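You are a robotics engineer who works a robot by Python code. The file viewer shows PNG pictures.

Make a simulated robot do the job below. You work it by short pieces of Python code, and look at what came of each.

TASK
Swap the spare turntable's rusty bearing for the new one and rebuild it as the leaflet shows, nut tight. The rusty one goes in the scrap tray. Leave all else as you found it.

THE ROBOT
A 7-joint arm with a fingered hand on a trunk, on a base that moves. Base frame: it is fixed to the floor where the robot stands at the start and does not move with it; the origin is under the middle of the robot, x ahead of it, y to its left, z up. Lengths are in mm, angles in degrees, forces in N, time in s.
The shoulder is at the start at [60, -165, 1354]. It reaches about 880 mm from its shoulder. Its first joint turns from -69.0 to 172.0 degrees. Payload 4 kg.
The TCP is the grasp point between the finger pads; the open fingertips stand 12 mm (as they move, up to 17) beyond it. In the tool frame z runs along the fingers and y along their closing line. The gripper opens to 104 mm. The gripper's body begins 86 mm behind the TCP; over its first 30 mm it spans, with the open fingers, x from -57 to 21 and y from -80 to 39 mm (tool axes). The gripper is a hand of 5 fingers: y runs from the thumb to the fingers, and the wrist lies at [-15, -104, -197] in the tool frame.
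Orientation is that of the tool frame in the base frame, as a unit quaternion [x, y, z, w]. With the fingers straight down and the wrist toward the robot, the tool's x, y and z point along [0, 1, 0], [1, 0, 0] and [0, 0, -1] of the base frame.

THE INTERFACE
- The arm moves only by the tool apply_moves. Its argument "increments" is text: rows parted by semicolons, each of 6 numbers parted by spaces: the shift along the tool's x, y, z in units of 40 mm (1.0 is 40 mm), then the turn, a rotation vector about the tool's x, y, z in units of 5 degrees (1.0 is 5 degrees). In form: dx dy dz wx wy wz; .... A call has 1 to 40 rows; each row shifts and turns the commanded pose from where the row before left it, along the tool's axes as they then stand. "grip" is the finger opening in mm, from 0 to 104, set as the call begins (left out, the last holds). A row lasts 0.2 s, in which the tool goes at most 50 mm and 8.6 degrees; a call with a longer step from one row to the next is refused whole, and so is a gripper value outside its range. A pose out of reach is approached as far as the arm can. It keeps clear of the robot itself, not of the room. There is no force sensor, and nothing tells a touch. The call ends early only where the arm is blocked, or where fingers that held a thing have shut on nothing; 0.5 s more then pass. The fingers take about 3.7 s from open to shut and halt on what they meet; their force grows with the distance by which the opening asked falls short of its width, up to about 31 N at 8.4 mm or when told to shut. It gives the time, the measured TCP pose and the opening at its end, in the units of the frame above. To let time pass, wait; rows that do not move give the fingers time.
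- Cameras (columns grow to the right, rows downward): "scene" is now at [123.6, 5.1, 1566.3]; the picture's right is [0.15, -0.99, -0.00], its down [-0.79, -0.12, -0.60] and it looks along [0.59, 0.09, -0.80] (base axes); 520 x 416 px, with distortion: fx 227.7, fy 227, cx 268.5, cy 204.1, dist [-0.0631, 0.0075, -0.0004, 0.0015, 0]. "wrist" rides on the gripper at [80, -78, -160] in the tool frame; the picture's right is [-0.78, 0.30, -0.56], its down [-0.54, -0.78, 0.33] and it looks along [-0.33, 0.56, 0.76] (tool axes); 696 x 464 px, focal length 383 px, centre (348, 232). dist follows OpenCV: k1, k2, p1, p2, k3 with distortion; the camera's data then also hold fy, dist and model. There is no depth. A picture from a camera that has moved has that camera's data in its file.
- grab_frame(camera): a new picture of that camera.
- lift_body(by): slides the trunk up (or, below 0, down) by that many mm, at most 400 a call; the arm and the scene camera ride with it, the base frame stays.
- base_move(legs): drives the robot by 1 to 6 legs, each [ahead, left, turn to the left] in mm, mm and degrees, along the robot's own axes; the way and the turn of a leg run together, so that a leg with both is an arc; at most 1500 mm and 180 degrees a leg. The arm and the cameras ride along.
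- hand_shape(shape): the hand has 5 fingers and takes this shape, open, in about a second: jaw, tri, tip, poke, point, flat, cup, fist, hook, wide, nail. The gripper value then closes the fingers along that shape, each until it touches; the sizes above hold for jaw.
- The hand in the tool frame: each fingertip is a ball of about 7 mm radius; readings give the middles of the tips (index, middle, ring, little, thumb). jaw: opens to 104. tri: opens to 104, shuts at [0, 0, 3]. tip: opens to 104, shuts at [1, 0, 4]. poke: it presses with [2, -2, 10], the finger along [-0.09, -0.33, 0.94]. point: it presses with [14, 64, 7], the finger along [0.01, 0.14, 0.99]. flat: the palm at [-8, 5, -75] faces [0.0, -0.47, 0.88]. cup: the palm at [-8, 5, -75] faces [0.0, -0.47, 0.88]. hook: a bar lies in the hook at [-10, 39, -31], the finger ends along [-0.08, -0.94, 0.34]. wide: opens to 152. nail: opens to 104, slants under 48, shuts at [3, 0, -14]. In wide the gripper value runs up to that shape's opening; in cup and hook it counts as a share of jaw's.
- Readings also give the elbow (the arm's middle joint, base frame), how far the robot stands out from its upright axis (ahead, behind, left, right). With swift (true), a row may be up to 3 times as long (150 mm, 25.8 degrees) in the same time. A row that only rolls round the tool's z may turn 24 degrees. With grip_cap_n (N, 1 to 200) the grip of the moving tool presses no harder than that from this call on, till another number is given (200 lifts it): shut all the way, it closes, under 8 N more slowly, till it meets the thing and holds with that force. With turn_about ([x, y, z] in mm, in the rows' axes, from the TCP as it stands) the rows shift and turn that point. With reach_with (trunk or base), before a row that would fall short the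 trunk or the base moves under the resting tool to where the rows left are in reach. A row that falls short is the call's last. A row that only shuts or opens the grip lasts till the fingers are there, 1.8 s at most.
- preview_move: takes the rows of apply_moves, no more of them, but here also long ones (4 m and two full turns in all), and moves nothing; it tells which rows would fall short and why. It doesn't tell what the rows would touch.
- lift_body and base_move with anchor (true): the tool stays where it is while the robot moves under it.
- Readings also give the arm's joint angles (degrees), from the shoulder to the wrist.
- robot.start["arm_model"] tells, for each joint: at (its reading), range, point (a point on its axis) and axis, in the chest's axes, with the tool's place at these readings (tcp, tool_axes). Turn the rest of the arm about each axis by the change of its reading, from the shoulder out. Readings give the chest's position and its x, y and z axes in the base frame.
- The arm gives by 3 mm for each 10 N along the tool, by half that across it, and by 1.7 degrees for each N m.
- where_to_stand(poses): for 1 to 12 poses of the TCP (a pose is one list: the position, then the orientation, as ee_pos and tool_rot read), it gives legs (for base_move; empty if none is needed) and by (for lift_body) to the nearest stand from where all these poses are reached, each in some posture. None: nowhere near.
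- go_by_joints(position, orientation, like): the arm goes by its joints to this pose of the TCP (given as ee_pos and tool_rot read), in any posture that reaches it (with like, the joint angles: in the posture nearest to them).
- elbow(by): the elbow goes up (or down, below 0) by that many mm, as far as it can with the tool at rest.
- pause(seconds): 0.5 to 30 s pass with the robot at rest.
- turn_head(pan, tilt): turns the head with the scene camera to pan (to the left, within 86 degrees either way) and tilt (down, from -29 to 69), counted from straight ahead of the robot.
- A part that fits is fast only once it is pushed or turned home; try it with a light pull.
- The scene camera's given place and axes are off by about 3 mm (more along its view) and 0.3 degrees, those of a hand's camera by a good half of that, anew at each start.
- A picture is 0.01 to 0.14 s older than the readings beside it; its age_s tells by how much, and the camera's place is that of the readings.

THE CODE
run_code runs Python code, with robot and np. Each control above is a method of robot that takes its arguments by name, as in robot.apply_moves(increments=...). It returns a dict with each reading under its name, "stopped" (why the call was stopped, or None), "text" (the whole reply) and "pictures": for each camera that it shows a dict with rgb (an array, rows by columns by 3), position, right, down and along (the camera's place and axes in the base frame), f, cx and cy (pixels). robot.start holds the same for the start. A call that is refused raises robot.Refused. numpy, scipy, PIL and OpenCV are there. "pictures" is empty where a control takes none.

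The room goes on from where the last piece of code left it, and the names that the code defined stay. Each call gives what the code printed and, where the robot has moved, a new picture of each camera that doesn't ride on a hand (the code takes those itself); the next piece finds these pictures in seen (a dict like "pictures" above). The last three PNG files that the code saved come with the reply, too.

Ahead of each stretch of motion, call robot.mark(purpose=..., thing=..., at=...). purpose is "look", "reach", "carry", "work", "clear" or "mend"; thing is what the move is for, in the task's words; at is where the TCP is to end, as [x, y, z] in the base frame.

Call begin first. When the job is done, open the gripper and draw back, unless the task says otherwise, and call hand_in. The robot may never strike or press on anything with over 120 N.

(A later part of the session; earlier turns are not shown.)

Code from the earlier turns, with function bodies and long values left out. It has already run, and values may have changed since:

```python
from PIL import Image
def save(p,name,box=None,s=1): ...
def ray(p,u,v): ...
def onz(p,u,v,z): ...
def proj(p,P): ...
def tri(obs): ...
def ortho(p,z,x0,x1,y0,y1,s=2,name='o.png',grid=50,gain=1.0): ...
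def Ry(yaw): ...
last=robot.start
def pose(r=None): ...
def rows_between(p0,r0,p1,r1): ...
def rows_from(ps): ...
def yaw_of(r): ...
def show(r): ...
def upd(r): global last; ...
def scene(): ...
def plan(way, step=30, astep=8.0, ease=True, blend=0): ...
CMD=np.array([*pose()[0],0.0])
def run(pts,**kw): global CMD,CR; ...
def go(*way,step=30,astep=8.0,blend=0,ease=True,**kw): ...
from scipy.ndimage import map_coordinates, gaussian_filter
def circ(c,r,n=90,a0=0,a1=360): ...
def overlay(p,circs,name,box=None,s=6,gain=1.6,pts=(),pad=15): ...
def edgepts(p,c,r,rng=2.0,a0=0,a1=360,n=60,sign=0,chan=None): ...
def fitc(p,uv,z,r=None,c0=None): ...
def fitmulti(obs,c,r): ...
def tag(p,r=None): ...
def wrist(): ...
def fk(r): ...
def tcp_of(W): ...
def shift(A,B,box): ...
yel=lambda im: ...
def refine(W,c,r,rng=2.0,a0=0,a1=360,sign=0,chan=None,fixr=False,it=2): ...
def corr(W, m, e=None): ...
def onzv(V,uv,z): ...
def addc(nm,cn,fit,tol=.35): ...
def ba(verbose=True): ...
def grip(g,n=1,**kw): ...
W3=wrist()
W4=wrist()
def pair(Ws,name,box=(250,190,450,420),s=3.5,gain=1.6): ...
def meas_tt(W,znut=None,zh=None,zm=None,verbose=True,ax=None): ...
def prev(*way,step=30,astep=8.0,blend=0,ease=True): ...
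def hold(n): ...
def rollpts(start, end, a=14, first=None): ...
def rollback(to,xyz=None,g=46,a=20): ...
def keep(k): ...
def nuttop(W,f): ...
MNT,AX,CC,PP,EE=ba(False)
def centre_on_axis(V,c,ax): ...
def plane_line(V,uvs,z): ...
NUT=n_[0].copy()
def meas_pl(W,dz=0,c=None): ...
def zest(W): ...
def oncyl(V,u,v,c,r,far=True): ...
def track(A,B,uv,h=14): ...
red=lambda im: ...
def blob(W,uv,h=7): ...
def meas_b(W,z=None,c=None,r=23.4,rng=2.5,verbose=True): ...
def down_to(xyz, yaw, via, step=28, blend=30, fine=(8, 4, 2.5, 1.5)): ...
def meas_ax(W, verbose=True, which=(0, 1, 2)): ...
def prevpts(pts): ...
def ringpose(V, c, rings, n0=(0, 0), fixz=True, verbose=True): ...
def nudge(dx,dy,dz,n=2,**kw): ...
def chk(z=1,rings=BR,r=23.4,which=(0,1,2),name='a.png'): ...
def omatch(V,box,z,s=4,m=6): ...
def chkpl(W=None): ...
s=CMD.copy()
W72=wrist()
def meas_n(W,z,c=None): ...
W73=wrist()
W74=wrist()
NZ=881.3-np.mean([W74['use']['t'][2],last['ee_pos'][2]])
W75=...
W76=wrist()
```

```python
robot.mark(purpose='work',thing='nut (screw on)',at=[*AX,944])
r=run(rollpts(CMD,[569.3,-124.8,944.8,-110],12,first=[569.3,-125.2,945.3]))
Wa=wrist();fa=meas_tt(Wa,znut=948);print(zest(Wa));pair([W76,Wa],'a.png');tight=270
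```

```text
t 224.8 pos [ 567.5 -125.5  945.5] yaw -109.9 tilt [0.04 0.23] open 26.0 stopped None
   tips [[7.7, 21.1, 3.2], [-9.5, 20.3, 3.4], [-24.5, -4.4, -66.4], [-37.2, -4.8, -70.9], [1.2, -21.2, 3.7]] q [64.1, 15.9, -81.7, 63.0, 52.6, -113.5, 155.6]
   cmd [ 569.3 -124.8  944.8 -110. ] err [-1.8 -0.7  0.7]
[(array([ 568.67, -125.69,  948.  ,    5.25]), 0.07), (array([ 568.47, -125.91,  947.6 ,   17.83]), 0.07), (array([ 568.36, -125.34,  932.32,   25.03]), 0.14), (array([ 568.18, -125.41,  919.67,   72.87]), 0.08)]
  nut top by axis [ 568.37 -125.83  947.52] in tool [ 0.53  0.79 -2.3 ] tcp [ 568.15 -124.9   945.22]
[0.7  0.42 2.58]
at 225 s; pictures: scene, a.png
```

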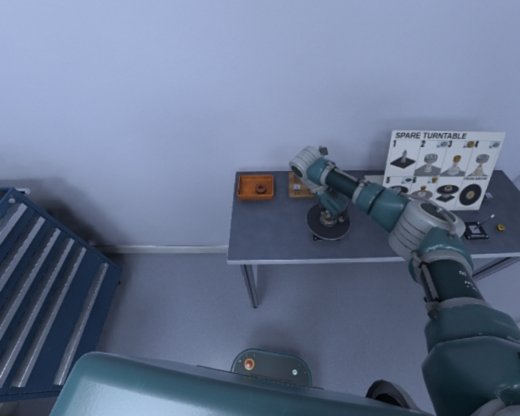

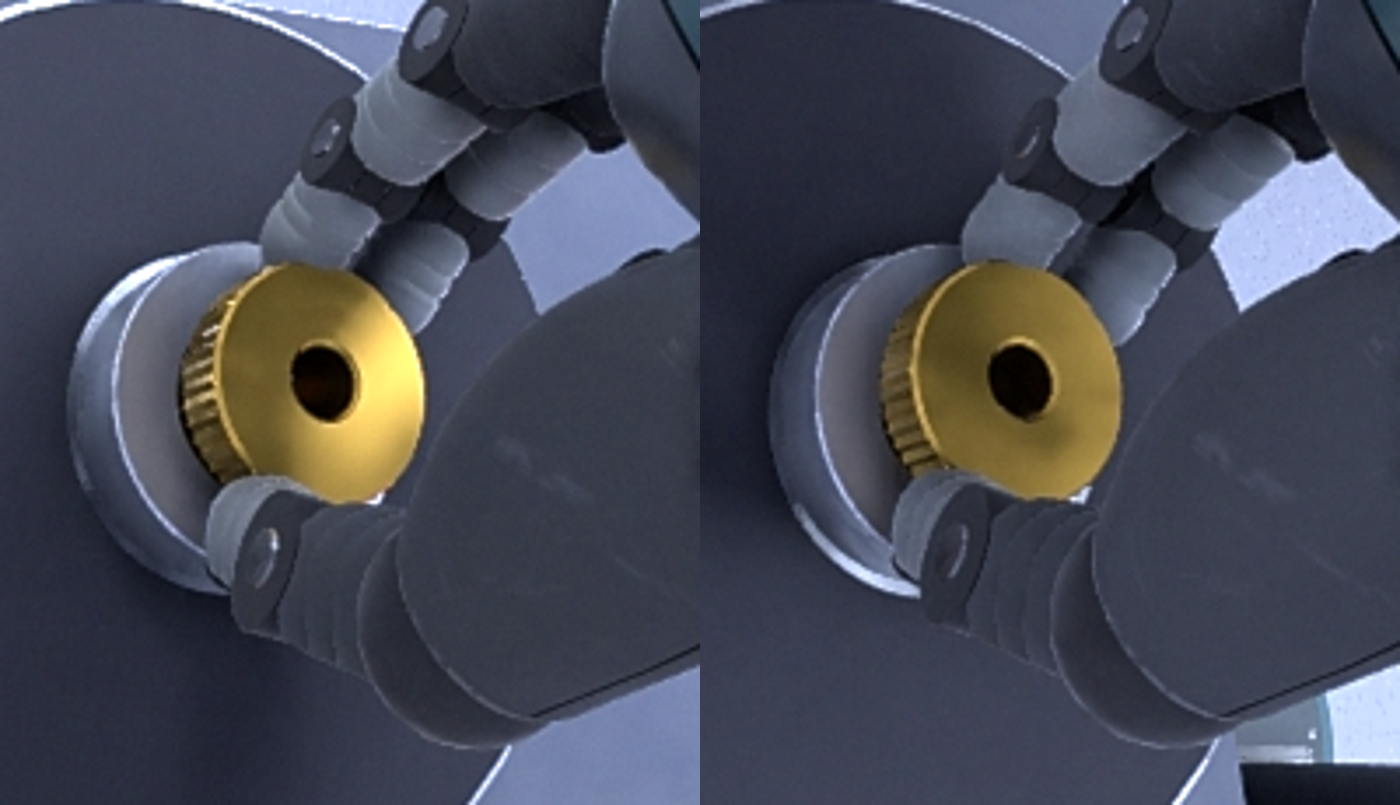

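```python
zn=nuttop(Wa,fa)
for k in range(3):
    zg=max(zn-1.2,944.8)
    rollback(160,[569.2,-125.0,zg])
    Wb=wrist();fb=meas_tt(Wb,znut=zn)
    grip(19)
    r=run(rollpts(CMD,[569.3,-124.8,zg-1.1,-110],14,first=[569.2,-125,zg-.5]));tight+=270
    Wa=wrist();fa=meas_tt(Wa,znut=zn-1.1);pair([Wb,Wa],'a.png')
    z2=nuttop(Wa,fa);d=zn-z2;zn=z2;print('=== sank',d,'top',zn,'turned',tight)
    if abs(d-1.125)>.45 or r['stopped']: break
```

```text
t 230.2 pos [ 569.6 -126.   946.2] yaw 159.6 tilt [-0.29  0.22] open 47.0 stopped None
   tips [[9.0, 30.5, 4.7], [-8.9, 29.9, 3.3], [-24.8, -7.0, -56.5], [-35.5, -9.2, -61.5], [-0.3, -30.7, 2.5]] q [74.5, 13.8, -102.9, 32.5, 118.8, -98.0, -143.2]
   cmd [ 569.2  -125.    946.32  160.  ] err [ 0.4  -1.   -0.12]
[(array([ 568.15, -124.7 ,  947.52,    5.32]), 0.05), (array([ 567.89, -124.6 ,  947.12,   18.  ]), 0.11), (array([ 567.6 , -124.99,  932.32,   25.22]), 0.07), (array([ 567.68, -125.03,  919.67,   73.02]), 0.07)]
  nut top by axis [ 568.19 -124.79  947.65] in tool [ 0.76  1.28 -1.91] tcp [ 569.64 -124.51  945.73]
t 231.5 pos [ 569.5 -126.3  946.1] yaw 159.6 tilt [-0.35 -0.1 ] open 25.8 stopped None
   tips [[10.3, 20.8, 3.1], [-9.5, 21.2, 3.2], [-25.7, -7.5, -61.2], [-35.9, -6.6, -67.3], [0.5, -20.7, 3.6]] q [74.6, 13.9, -103.1, 32.9, 118.7, -97.8, -142.6]
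   cmd [ 569.2  -125.    946.32  160.  ] err [ 0.3  -1.3  -0.22]
t 236.8 pos [ 570.2 -126.   945.1] yaw -110.0 tilt [0.25 0.07] open 25.9 stopped None
   tips [[7.9, 20.6, 3.9], [-9.5, 21.2, 3.2], [-25.3, -4.2, -66.5], [-37.2, -5.0, -70.4], [1.0, -20.3, 3.2]] q [66.0, 15.9, -85.8, 62.6, 56.3, -111.5, 157.1]
   cmd [ 569.3  -124.8   945.22 -110.  ] err [ 0.9  -1.2  -0.12]
[(array([ 568.41, -124.63,  946.42,    5.32]), 0.07), (array([ 568.21, -124.9 ,  946.02,   17.97]), 0.1), (array([ 568.21, -124.27,  932.32,   25.31]), 0.1), (array([ 568.24, -124.17,  919.67,   73.22]), 0.08)]
  nut top by axis [ 568.44 -124.61  946.47] in tool [ 0.09  1.26 -1.47] tcp [ 568.8  -123.4   945.01]
=== sank 1.0504620639609357 top 946.4730571688251 turned 540
t 242.9 pos [ 568.1 -126.   944.3] yaw 159.5 tilt [0.09 0.48] open 46.1 stopped None
   tips [[8.0, 30.3, 3.0], [-9.4, 29.8, 4.9], [-24.8, -7.3, -55.2], [-35.7, -7.9, -62.0], [-0.5, -31.1, 2.8]] q [73.4, 14.9, -98.5, 34.2, 114.9, -98.3, -142.1]
   cmd [ 569.2  -125.    945.27  160.  ] err [-1.1  -1.   -0.97]
[(array([ 568.37, -124.95,  946.47,    5.39]), 0.06), (array([ 568.11, -124.84,  946.07,   18.12]), 0.11), (array([ 567.79, -125.26,  932.32,   25.38]), 0.07), (array([ 567.92, -125.21,  919.67,   73.56]), 0.1)]
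  nut top by axis [ 568.39 -124.99  946.54] in tool [-0.33  0.66 -1.26] tcp [ 568.89 -125.52  945.27]
t 244.9 pos [ 567.9 -125.6  944.6] yaw 159.5 tilt [0.06 0.32] open 24.5 stopped None
   tips [[9.2, 20.9, 4.6], [-8.7, 20.1, 3.9], [-25.4, -6.0, -64.4], [-37.3, -5.2, -70.4], [-0.1, -23.2, 2.9]] q [73.5, 15.2, -98.5, 35.0, 114.8, -98.1, -141.5]
   cmd [ 569.2  -125.    945.27  160.  ] err [-1.3  -0.6  -0.67]
t 249.7 pos [ 565.6 -126.7  944.6] yaw -110.3 tilt [0. 0.] open 24.7 stopped None
   tips [[8.8, 21.0, 3.7], [-8.7, 20.1, 3.9], [-25.4, -4.7, -65.1], [-37.0, -5.5, -70.4], [1.8, -20.8, 2.8]] q [61.2, 15.4, -76.7, 63.2, 47.3, -115.8, 154.3]
   cmd [ 569.3  -124.8   944.17 -110.  ] err [-3.7  -1.9   0.43]
[(array([ 566.64, -125.87,  945.37,    5.34]), 0.06), (array([ 566.52, -126.26,  944.97,   17.96]), 0.11), (array([ 566.46, -125.7 ,  932.32,   25.22]), 0.12), (array([ 566.33, -125.61,  919.67,   73.15]), 0.08)]
  nut top by axis [ 566.49 -125.94  945.13] in tool [ 1.26  0.18 -1.28] tcp [ 565.37 -125.35  943.85]
=== sank 1.344100229699393 top 945.1289569391257 turned 810
t 255.4 pos [ 567.5 -126.7  945. ] yaw 159.8 tilt [-0.1   0.35] open 45.0 stopped None
   tips [[8.3, 29.9, 4.2], [-8.5, 30.4, 4.4], [-24.5, -6.9, -55.4], [-36.7, -7.4, -61.9], [0.6, -31.3, 2.5]] q [72.7, 15.0, -95.8, 34.5, 112.3, -99.2, -141.6]
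   cmd [ 569.2 -125.   944.8  160. ] err [-1.7 -1.7  0.2]
[(array([ 567.24, -126.05,  945.13,    5.35]), 0.07), (array([ 566.94, -125.89,  944.73,   18.02]), 0.13), (array([ 566.62, -126.43,  932.32,   25.19]), 0.12), (array([ 566.79, -126.3 ,  919.67,   73.15]), 0.06)]
  nut top by axis [ 567.25 -126.09  945.19] in tool [-0.01 -0.16 -0.71] tcp [ 567.1  -126.04  944.48]
t 256.7 pos [ 568.8 -125.5  944.8] yaw 159.8 tilt [-0.07  0.09] open 24.1 stopped None
   tips [[9.5, 19.6, 4.9], [-9.1, 19.3, 4.2], [-25.6, -7.2, -60.8], [-36.0, -6.9, -67.5], [1.1, -20.1, 3.6]] q [72.7, 14.9, -95.8, 34.3, 112.2, -99.2, -141.5]
   cmd [ 569.2 -125.   944.8  160. ] err [-0.4 -0.5  0. ]
t 261.5 pos [ 566.4 -124.9  943.2] yaw -110.1 tilt [0.25 0.07] open 24.7 stopped None
   tips [[8.5, 20.0, 4.3], [-9.9, 19.5, 3.8], [-25.3, -5.6, -65.6], [-37.6, -6.6, -69.8], [1.9, -21.8, 3.1]] q [60.8, 15.2, -75.8, 62.9, 46.3, -115.8, 153.6]
   cmd [ 569.3 -124.8  943.7 -110. ] err [-2.9 -0.1 -0.5]
[(array([ 566.74, -127.  ,  944.03,    5.35]), 0.11), (array([ 566.62, -127.36,  943.63,   18.04]), 0.1), (array([ 566.8 , -126.61,  932.32,   25.24]), 0.14), (array([ 566.7 , -126.58,  919.67,   73.36]), 0.07)]
  nut top by axis [ 566.87 -126.94  944.25] in tool [ 0.22  0.94 -0.41] tcp [ 566.98 -125.98  943.84]
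=== sank 0.8832532553027477 top 944.245703683823 turned 1080
at 262 s; pictures: scene, a.png
```

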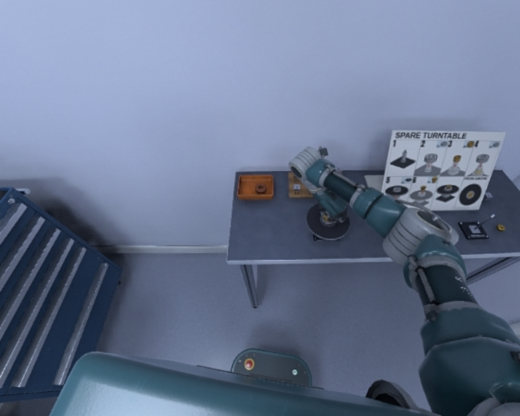

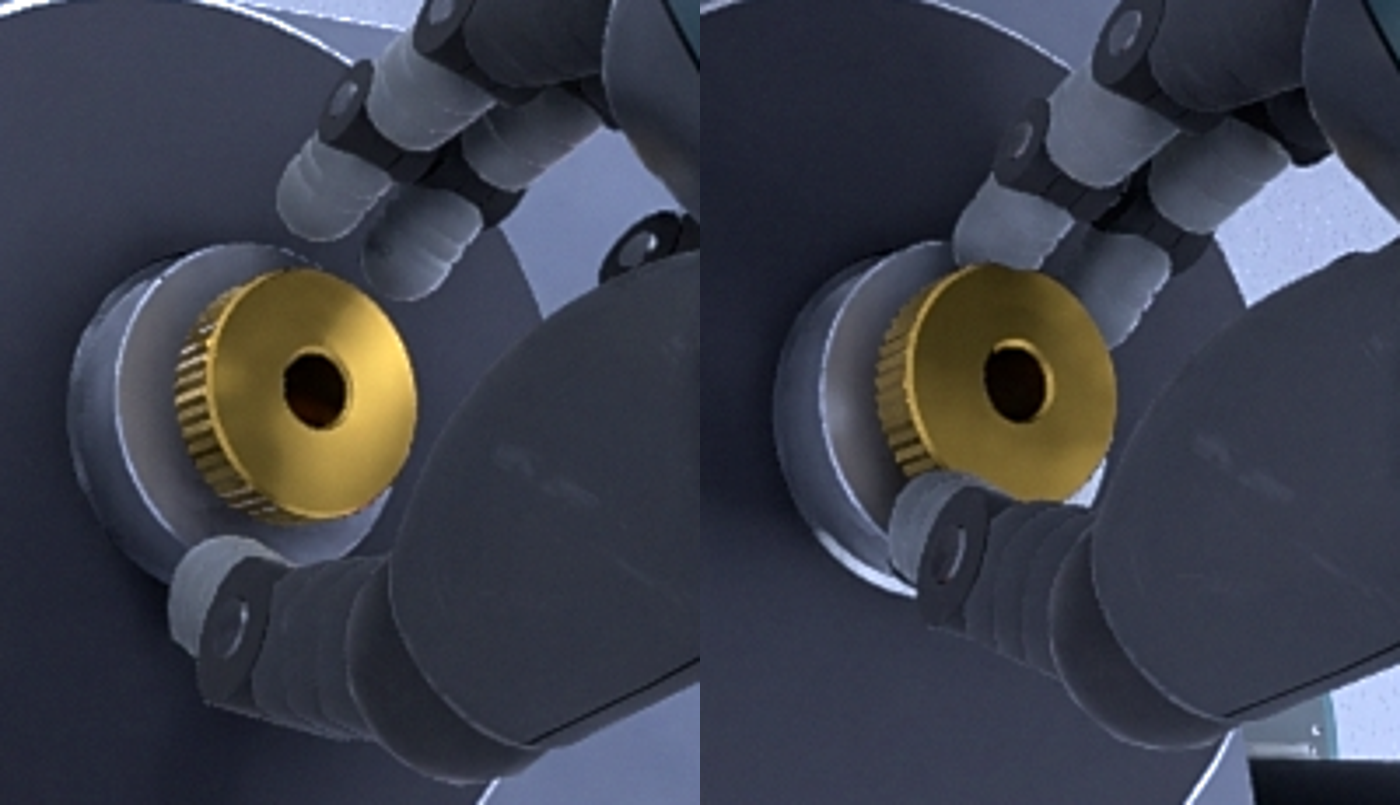

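```python
rollback(160,[569.6,-124.8,944.6])
Wb=wrist();fb=meas_tt(Wb,znut=zn)
grip(14)
r=run(rollpts(CMD,[569.8,-124.6,943.8,-30],14,first=[569.6,-124.8,944.2]))
Wc=wrist();fc=meas_tt(Wc,znut=943.5);print('lag',yaw_of(pose()[1])-CMD[3],yaw_of(tcp_of(Wc)[1])-CMD[3])
r=go([*CMD[:3],-75],astep=6,ease=False)
Wd=wrist();fd=meas_tt(Wd,znut=943.5);print('lag',yaw_of(pose()[1])-CMD[3],yaw_of(tcp_of(Wd)[1])-CMD[3])
pair([Wc,Wd],'a.png',box=(270,230,400,385),s=5.5)
```

```text
t 267.0 pos [ 567.7 -125.1  944.1] yaw 159.6 tilt [-0.25 -0.04] open 45.9 stopped None
   tips [[8.9, 29.3, 4.3], [-8.7, 30.2, 4.1], [-24.7, -7.5, -55.0], [-36.6, -7.8, -62.3], [0.7, -32.5, 3.1]] q [72.6, 14.3, -95.5, 33.4, 112.0, -99.6, -141.7]
   cmd [ 569.6 -124.8  944.6  160. ] err [-1.9 -0.3 -0.5]
[(array([ 567.83, -125.59,  944.25,    5.33]), 0.06), (array([ 567.58, -125.45,  943.85,   18.03]), 0.11), (array([ 567.24, -125.77,  932.32,   25.24]), 0.08), (array([ 567.33, -125.68,  919.67,   73.19]), 0.07)]
  nut top by axis [ 567.78 -125.47  944.06] in tool [0.97 0.31 0.78] tcp [ 568.41 -124.67  944.85]
t 268.5 pos [ 568.4 -125.8  945.1] yaw 159.8 tilt [-0.12 -0.23] open 22.6 stopped None
   tips [[7.4, 21.3, 3.4], [-10.5, 19.0, 3.7], [-23.2, -7.0, -62.1], [-36.3, -7.1, -68.2], [-0.3, -22.7, 3.4]] q [72.6, 14.5, -95.6, 33.8, 111.8, -99.5, -141.5]
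   cmd [ 569.6 -124.8  944.6  160. ] err [-1.2 -1.   0.5]
t 272.0 pos [ 566.9 -126.7  943.8] yaw -30.0 tilt [0.3  0.17] open 21.7 stopped None
   tips [[7.2, 21.3, 4.3], [-10.5, 19.3, 4.4], [-25.5, -3.7, -65.1], [-36.1, -6.2, -69.6], [1.6, -22.6, 3.2]] q [59.6, 37.0, -86.2, 97.8, 26.1, -82.7, 98.8]
   cmd [ 569.8 -124.6  943.8  -30. ] err [-2.9 -2.1  0. ]
[(array([ 568.82, -126.4 ,  943.5 ,    5.31]), 0.07), (array([ 569.  , -126.56,  943.1 ,   18.02]), 0.1), (array([ 568.3 , -125.87,  932.32,   25.16]), 0.07), (array([ 568.29, -126.01,  919.67,   73.2 ]), 0.09)]
  nut top by axis [ 568.68 -125.9   944.26] in tool [ 1.   -0.08 -0.83] tcp [ 568.26 -126.8   943.42]
lag 0.0010089610587726838 0.006853896151643113
t 274.2 pos [ 566.7 -126.8  943.5] yaw -75.2 tilt [0.33 0.16] open 21.8 stopped None
   tips [[9.2, 20.4, 4.1], [-10.5, 19.3, 4.4], [-25.5, -3.7, -65.1], [-36.1, -6.2, -69.6], [1.6, -22.6, 3.2]] q [57.0, 23.3, -77.1, 81.4, 31.6, -108.4, 128.1]
   cmd [ 569.8 -124.6  943.8  -75. ] err [-3.1 -2.2 -0.3]
[(array([ 568.38, -125.6 ,  943.5 ,    5.32]), 0.06), (array([ 568.34, -125.87,  943.1 ,   17.89]), 0.09), (array([ 567.76, -125.38,  932.32,   25.32]), 0.1), (array([ 567.73, -125.2 ,  919.67,   73.01]), 0.06)]
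  nut top by axis [ 568.39 -125.58  943.55] in tool [ 1.21 -0.39 -0.72] tcp [ 567.33 -126.26  942.82]
lag -0.18141697197475537 -0.21488644745325303
at 274 s; pictures: scene, a.png
```

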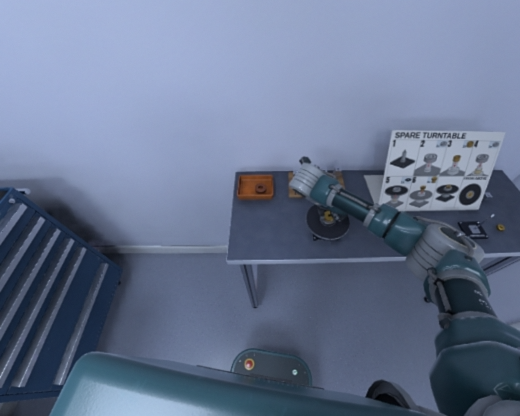

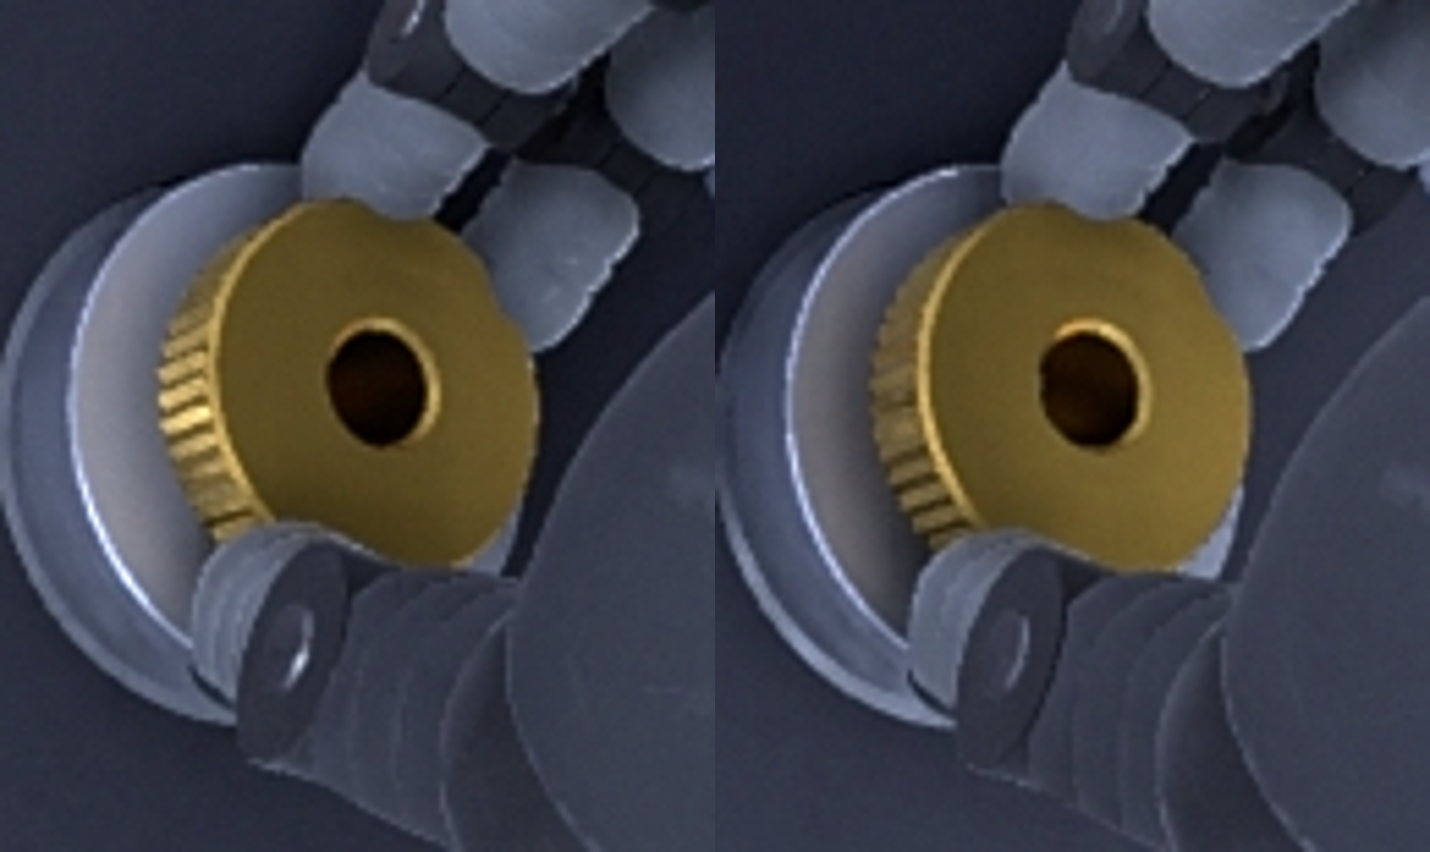

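```python
def lag(W): 
    l=[yaw_of(pose()[1])-CMD[3],yaw_of(tcp_of(W)[1])-CMD[3],yaw_of(fk(last)[1])-CMD[3]];print('lag',np.round(l,2));return np.mean(l)
r=go([*CMD[:3],-110],astep=5,ease=False)
We=wrist();fe=meas_tt(We,znut=943.5);lag(We)
pair([Wd,We],'a.png',box=(270,230,400,385),s=5.5)
print('as found');meas_tt(W3,znut=943.5);meas_tt(W4,znut=943.5);pair([W4,We],'b.png',box=(260,230,400,385),s=5.2)
```

```text
t 275.8 pos [ 567.3 -126.4  943.3] yaw -109.8 tilt [ 0.19 -0.27] open 21.8 stopped None
   tips [[9.2, 20.4, 4.1], [-9.8, 18.5, 3.1], [-25.5, -3.7, -65.1], [-36.1, -6.2, -69.6], [-0.1, -22.7, 2.8]] q [61.2, 15.2, -76.8, 62.8, 46.8, -115.5, 153.7]
   cmd [ 569.8 -124.6  943.8 -110. ] err [-2.5 -1.8 -0.5]
[(array([ 568.71, -126.79,  943.5 ,    5.27]), 0.07), (array([ 568.67, -127.19,  943.1 ,   17.77]), 0.1), (array([ 568.23, -126.69,  932.32,   25.09]), 0.17), (array([ 568.17, -126.58,  919.67,   72.76]), 0.07)]
  nut top by axis [ 568.36 -126.96  942.93] in tool [ 0.53 -0.31 -0.81] tcp [ 567.75 -127.08  942.12]
lag [0.19 0.23 0.25]
as found
[(array([ 568.24, -126.98,  943.5 ,    5.33]), 0.1), (array([ 568.11, -127.26,  943.1 ,   17.92]), 0.14), (array([ 568.2 , -127.26,  932.32,   25.16]), 0.07), (array([ 568.11, -127.12,  919.67,   73.35]), 0.07)]
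  nut top by axis [ 568.08 -127.05  943.25] in tool [0.71 1.07 2.27] tcp [ 567.79 -125.81  945.51]
[(array([ 568.05, -126.73,  943.5 ,    5.32]), 0.07), (array([ 568.02, -127.02,  943.1 ,   17.97]), 0.17), (array([ 568.06, -126.9 ,  932.32,   25.27]), 0.08), (array([ 567.96, -126.87,  919.67,   73.38]), 0.06)]
  nut top by axis [ 567.92 -126.79  943.29] in tool [0.43 0.69 1.8 ] tcp [ 567.76 -126.    945.1 ]
at 276 s; pictures: scene, a.png, b.png
```

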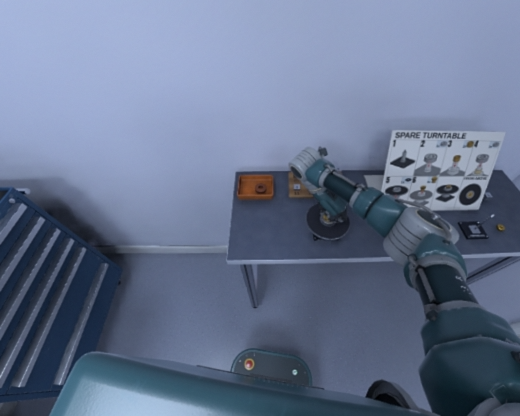

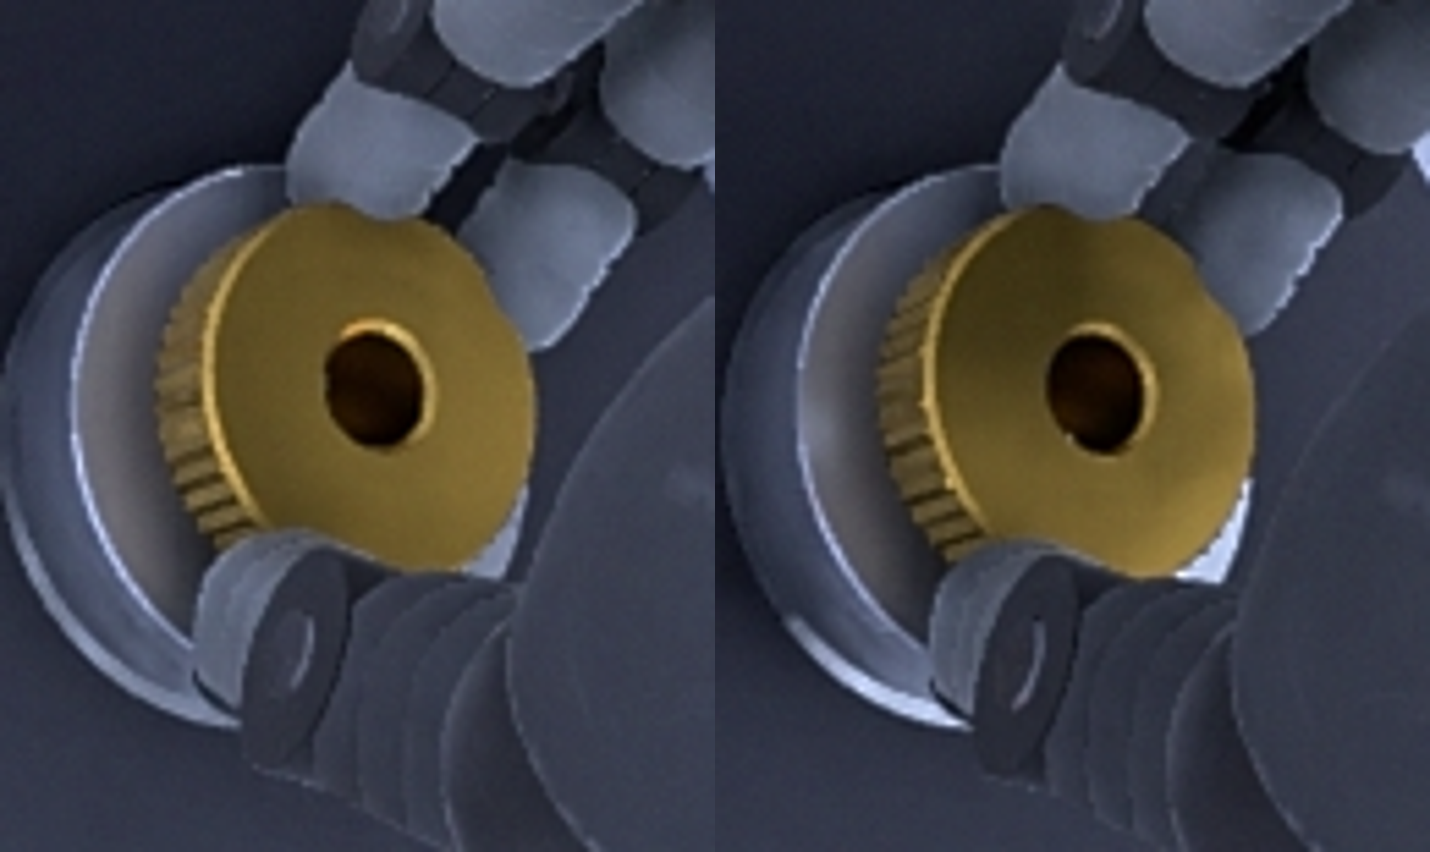

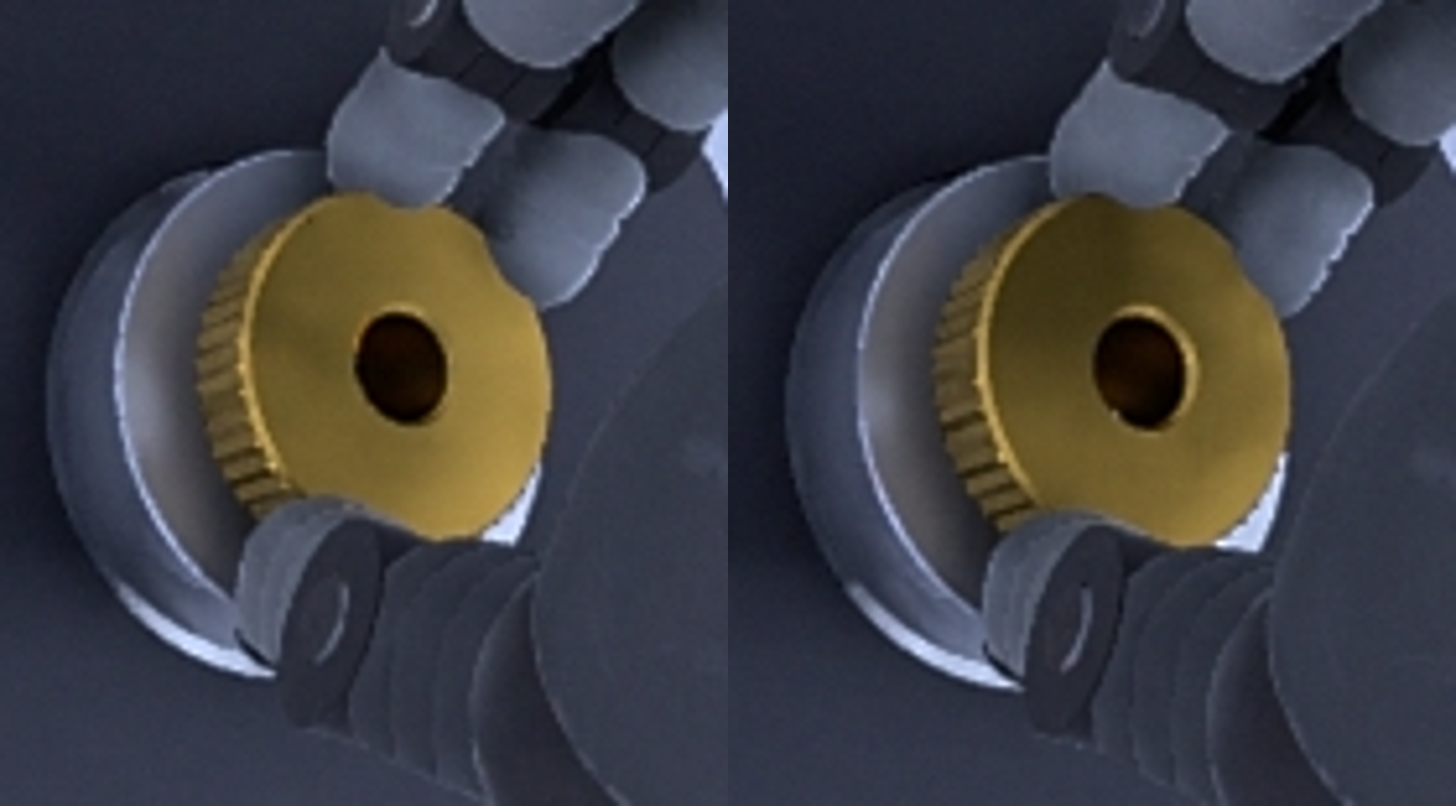

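```python
def knurl(W,z=943.3):
    V=corr(W,MNT);a=refine(V,[*V['t'][:2],z],5.3,3,sign=1,it=3)[0];c=a[:2]
    d=V['position'][:2]-c;a0=np.degrees(np.arctan2(d[1],d[0]));ang=a0+np.arange(-75,75,.25)
    g=W['rgb'].astype(float)[...,:2].mean(2);rows=[]
    for dz in np.arange(-1,10,.125):
        P=np.stack([c[0]+17.8*np.cos(np.radians(ang)),c[1]+17.8*np.sin(np.radians(ang)),np.full(len(ang),z-dz)],1);uv=proj(V,P)
        rows.append(map_coordinates(g,[uv[:,1],uv[:,0]],order=3,prefilter=False))
    return ang,np.array(rows)
from scipy.ndimage import gaussian_filter1d
def kphase(W,N,z=943.3):
    ang,im=knurl(W,z);s=np.log(im[28:64].mean(0));s=s-gaussian_filter1d(s,14);w_=np.zeros(len(s));w_[70:360]=np.hanning(290)
    c=(s*w_*np.exp(1j*N*np.radians(ang))).sum()/w_.sum();return abs(c),(np.degrees(np.angle(c))/N)%(360/N)
Ws=[Wb,Wc,Wd,We,W3,W4]
Image.fromarray(np.clip(np.vstack([knurl(W)[1] for W in Ws])*2,0,255).astype(np.uint8)).resize((1200,1056)).save('a.png')
sc={N:np.mean([kphase(W,N)[0] for W in Ws]) for N in range(30,70)};print(sorted(sc,key=sc.get)[::-1][:6])
for N in sorted(sc,key=sc.get)[::-1][:3]:
    print(N,[(round(float(kphase(W,N)[1]),2),round(float((kphase(W,N)[1]-yaw_of(tcp_of(W)[1]))%(360/N)),2)) for W in Ws])
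```

```text
[45, 46, 47, 44, 48, 43]
45 [(3.82, 4.14), (7.22, 5.21), (7.29, 2.51), (0.92, 6.69), (3.55, 1.51), (3.35, 1.31)]
46 [(1.9, 6.56), (1.17, 7.69), (0.43, 5.21), (1.29, 1.49), (3.41, 3.8), (3.28, 3.67)]
47 [(0.07, 1.24), (3.04, 2.39), (1.59, 0.21), (1.83, 4.37), (3.27, 5.99), (3.17, 5.89)]
at 276 s; pictures: a.png
```

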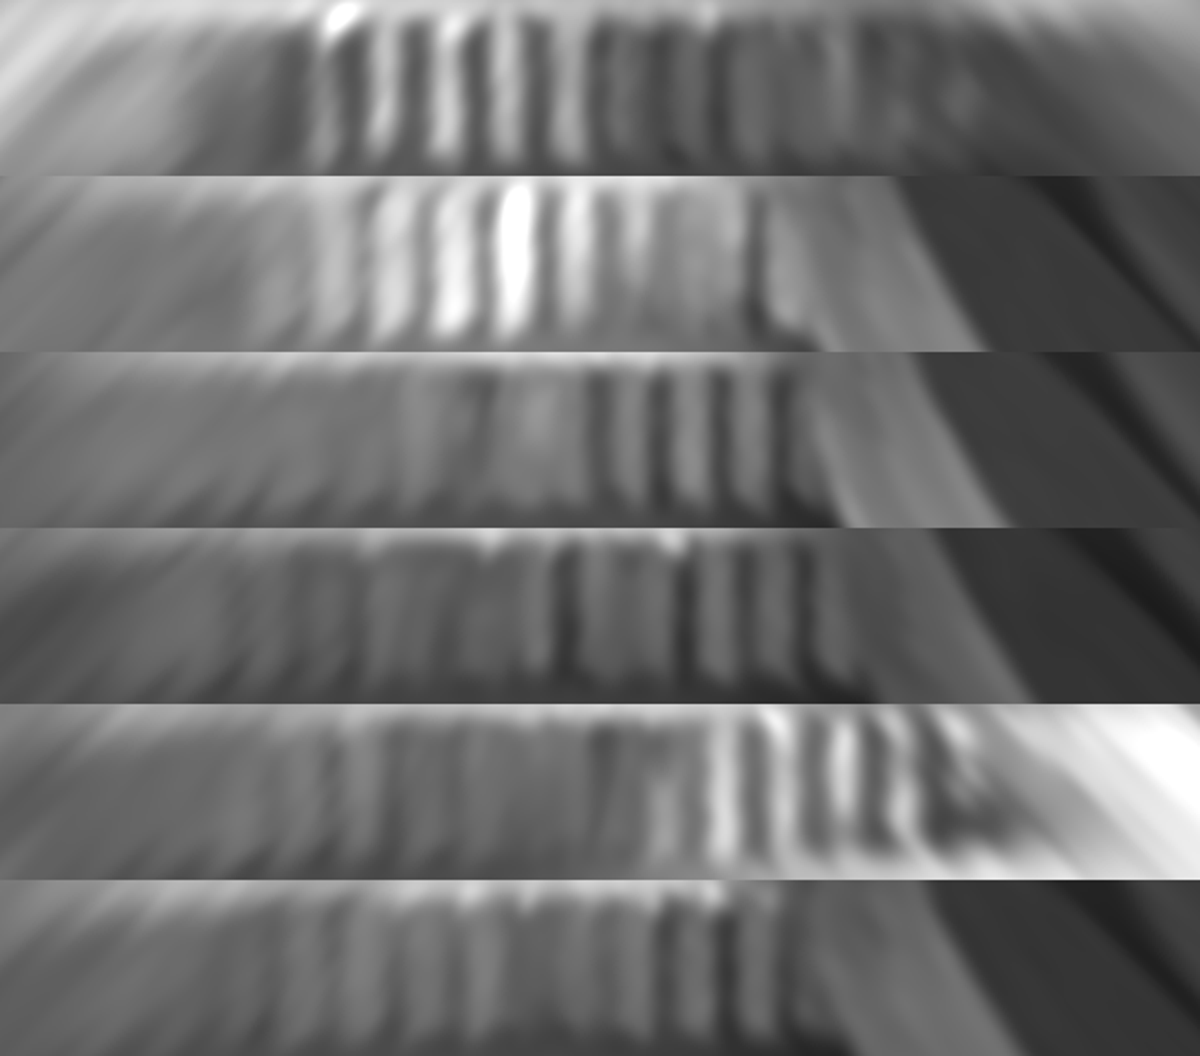

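```python
rollback(15,[570.2,-124.6,944.8])
Wf=wrist();ff=meas_tt(Wf,znut=943.3);l0=lag(Wf)
grip(0)
Wg=wrist();lag(Wg)
r=go([*CMD[:3],-26],astep=5,ease=False)
Wh=wrist();meas_tt(Wh,znut=943.3);lag(Wh)
r=go([*CMD[:3],-37.5],astep=4,ease=False)
Wi=wrist();meas_tt(Wi,znut=943.3);lag(Wi)
Ws=[Wf,Wg,Wh,Wi]
print([(round(float(kphase(W,47)[0]),3),round(float(kphase(W,47)[1]),2)) for W in Ws])
def kimg(Ws,name):
    A=np.arange(20,230,.25);out=[]
    for W in Ws:
        ang,im=knurl(W);out.append(np.array([np.interp(A,ang,r_,left=0,right=0) for r_ in im]))
    Image.fromarray(np.clip(np.vstack(out)*2,0,255).astype(np.uint8)).resize((1600,176*len(Ws))).save(name)
kimg(Ws,'a.png');pair([Wg,Wh,Wi],'b.png',box=(270,230,400,385),s=4)
```

```text
t 280.0 pos [ 569.9 -125.9  944.5] yaw 14.8 tilt [ 0.09 -0.07] open 47.6 stopped None
   tips [[9.2, 29.9, 3.2], [-9.3, 30.2, 4.3], [-25.5, -7.4, -55.8], [-36.6, -8.8, -62.3], [-0.5, -30.9, 2.8]] q [72.8, 46.5, -103.6, 98.8, 36.6, -43.7, 64.1]
   cmd [ 570.2 -124.6  944.8   15. ] err [-0.3 -1.3 -0.3]
[(array([ 569.48, -126.13,  943.3 ,    5.4 ]), 0.07), (array([ 569.78, -126.27,  942.9 ,   17.93]), 0.13), (array([ 568.83, -125.82,  932.32,   25.07]), 0.06), (array([ 568.94, -125.94,  919.67,   72.91]), 0.08)]
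  nut top by axis [ 569.   -125.84  944.12] in tool [ 0.46 -2.68 -0.87] tcp [ 571.71 -125.6   943.26]
lag [-0.21 -0.18 -0.18]
t 281.9 pos [ 569.5 -125.6  944.4] yaw 14.9 tilt [ 0.09 -0.07] open 24.3 stopped None
   tips [[7.8, 17.8, 3.9], [-9.4, 18.7, 3.4], [-23.9, -7.4, -60.8], [-35.8, -7.2, -67.2], [-0.2, -24.1, 3.7]] q [72.8, 46.5, -103.6, 98.8, 36.7, -43.6, 64.0]
   cmd [ 570.2 -124.6  944.8   15. ] err [-0.7 -1.  -0.4]
lag [-0.14 -0.14 -0.08]
t 284.1 pos [ 570.4 -126.4  944.6] yaw -26.1 tilt [-0.12  0.19] open 21.8 stopped None
   tips [[8.6, 17.6, 3.5], [-7.7, 18.4, 3.7], [-24.4, -4.6, -66.4], [-37.2, -6.1, -71.5], [-1.6, -24.3, 2.8]] q [67.4, 37.7, -96.5, 97.9, 30.5, -76.9, 100.9]
   cmd [ 570.2 -124.6  944.8  -26. ] err [ 0.2 -1.8 -0.2]
[(array([ 567.9 , -125.3 ,  943.3 ,    5.24]), 0.06), (array([ 568.13, -125.52,  942.9 ,   17.81]), 0.11), (array([ 567.37, -125.07,  932.32,   25.07]), 0.06), (array([ 567.39, -125.12,  919.67,   72.67]), 0.07)]
  nut top by axis [ 567.8  -124.99  943.78] in tool [-0.23 -2.58 -1.  ] tcp [ 570.22 -125.92  942.78]
lag [-0.15 -0.17 -0.18]
t 285.2 pos [ 569.8 -125.6  944.5] yaw -37.6 tilt [-0.15  0.05] open 22.3 stopped None
   tips [[8.7, 18.0, 3.8], [-10.6, 18.9, 4.4], [-24.4, -4.6, -66.4], [-37.2, -6.1, -71.5], [0.2, -23.6, 2.9]] q [66.0, 34.5, -93.9, 95.4, 31.6, -85.2, 108.7]
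   cmd [ 570.2 -124.6  944.8  -37.5] err [-0.4 -1.  -0.3]
[(array([ 567.86, -127.37,  943.3 ,    5.3 ]), 0.05), (array([ 568.02, -127.58,  942.9 ,   18.07]), 0.12), (array([ 567.31, -126.94,  932.32,   25.32]), 0.08), (array([ 567.22, -126.98,  919.67,   73.59]), 0.06)]
  nut top by axis [ 567.81 -126.92  943.96] in tool [-1.33 -1.23  1.28] tcp [ 569.6  -126.61  945.24]
lag [-0.14  0.01 -0.14]
[(0.062, 4.35), (0.073, 1.29), (0.09, 5.05), (0.076, 0.2)]
at 285 s; pictures: scene, a.png, b.png
```

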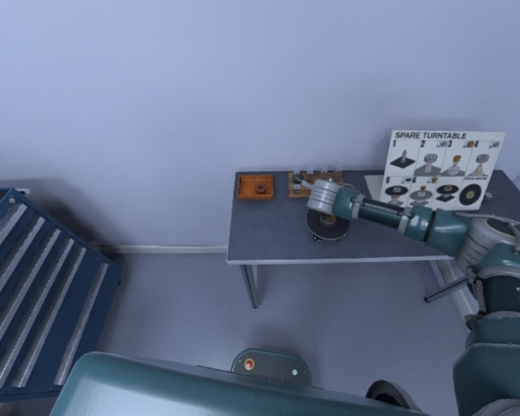

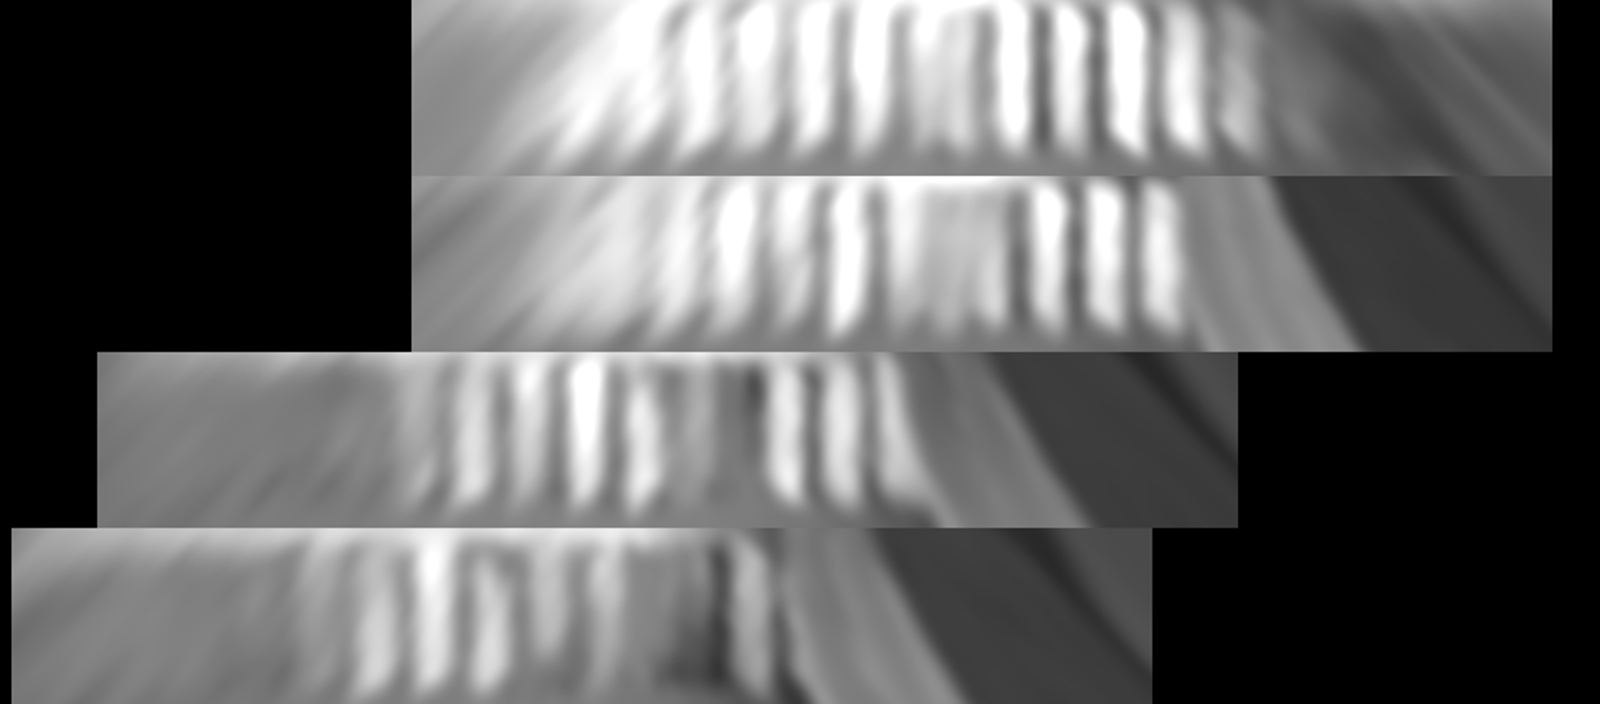

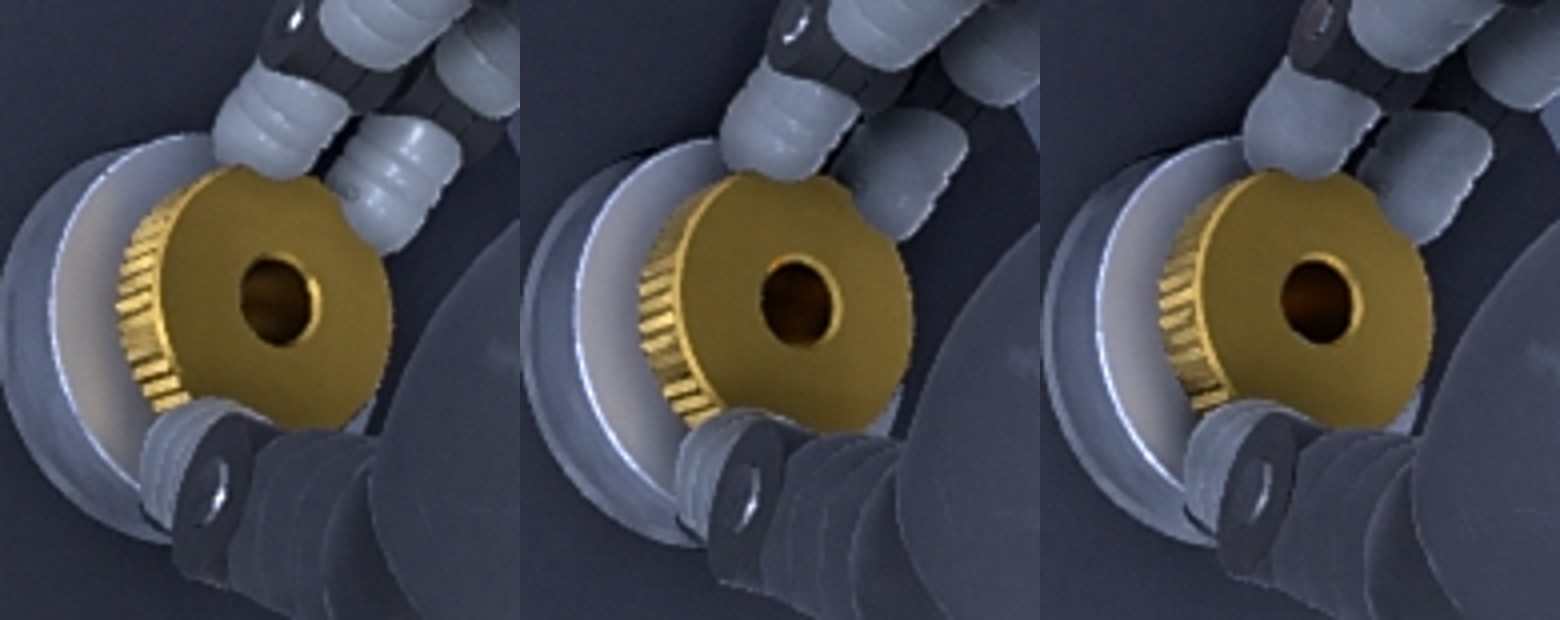

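```python
r=go([569.6,-124.6,944.3,-70],astep=5,ease=False)
Wj=wrist();meas_tt(Wj,znut=943.3);l=lag(Wj)
r=go([*CMD[:3],-97],astep=5,ease=False)
Wk=wrist();meas_tt(Wk,znut=943.3);l=lag(Wk)
def kimg(Ws,name,gain=2):
    K=[knurl(W) for W in Ws];A=np.arange(min(k[0][0] for k in K),max(k[0][-1] for k in K),.25)
    out=[np.array([np.interp(A,ang,r_,left=0,right=0) for r_ in im]) for ang,im in K]
    Image.fromarray(np.clip(np.vstack(out)*gain,0,255).astype(np.uint8)).resize((1600,176*len(Ws))).save(name)
kimg([Wi,Wj,Wk],'a.png');pair([Wi,Wj,Wk],'b.png',box=(270,230,400,385),s=4)
```

```text
t 287.1 pos [ 570.7 -126.1  944.3] yaw -69.6 tilt [ 0.15 -0.21] open 22.0 stopped None
   tips [[8.4, 17.6, 4.0], [-10.1, 19.7, 3.8], [-24.4, -4.6, -66.4], [-37.2, -6.1, -71.5], [-4.6, -22.4, 2.5]] q [63.1, 25.2, -86.9, 83.5, 37.7, -103.1, 129.0]
   cmd [ 569.6 -124.6  944.3  -70. ] err [ 1.1 -1.5  0. ]
[(array([ 567.64, -127.15,  943.3 ,    5.33]), 0.07), (array([ 567.7 , -127.51,  942.9 ,   17.96]), 0.1), (array([ 567.19, -126.92,  932.32,   25.29]), 0.1), (array([ 567.09, -127.  ,  919.67,   73.45]), 0.06)]
  nut top by axis [ 567.59 -127.24  943.15] in tool [-3.06 -0.71  1.35] tcp [ 570.7  -126.84  944.5 ]
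lag [0.39 0.35 0.41]
t 288.8 pos [ 570.8 -128.4  942.6] yaw -96.2 tilt [ 0.22 -0.24] open 22.2 stopped None
   tips [[8.4, 17.6, 4.0], [-9.0, 19.8, 4.6], [-24.4, -4.6, -66.4], [-37.2, -6.1, -71.5], [-5.7, -22.3, 2.7]] q [61.3, 18.3, -79.7, 70.1, 43.1, -112.7, 144.9]
   cmd [ 569.6 -124.6  944.3  -97. ] err [ 1.2 -3.8 -1.7]
[(array([ 567.44, -125.93,  943.3 ,    5.3 ]), 0.08), (array([ 567.34, -126.22,  942.9 ,   17.91]), 0.11), (array([ 566.62, -125.86,  932.32,   25.5 ]), 0.12), (array([ 566.81, -125.84,  919.67,   73.26]), 0.05)]
  nut top by axis [ 567.09 -126.2   942.66] in tool [-3.4  -0.31  1.07] tcp [ 570.42 -126.88  943.74]
lag [0.81 0.67 0.76]
at 289 s; pictures: scene, a.png, b.png
```

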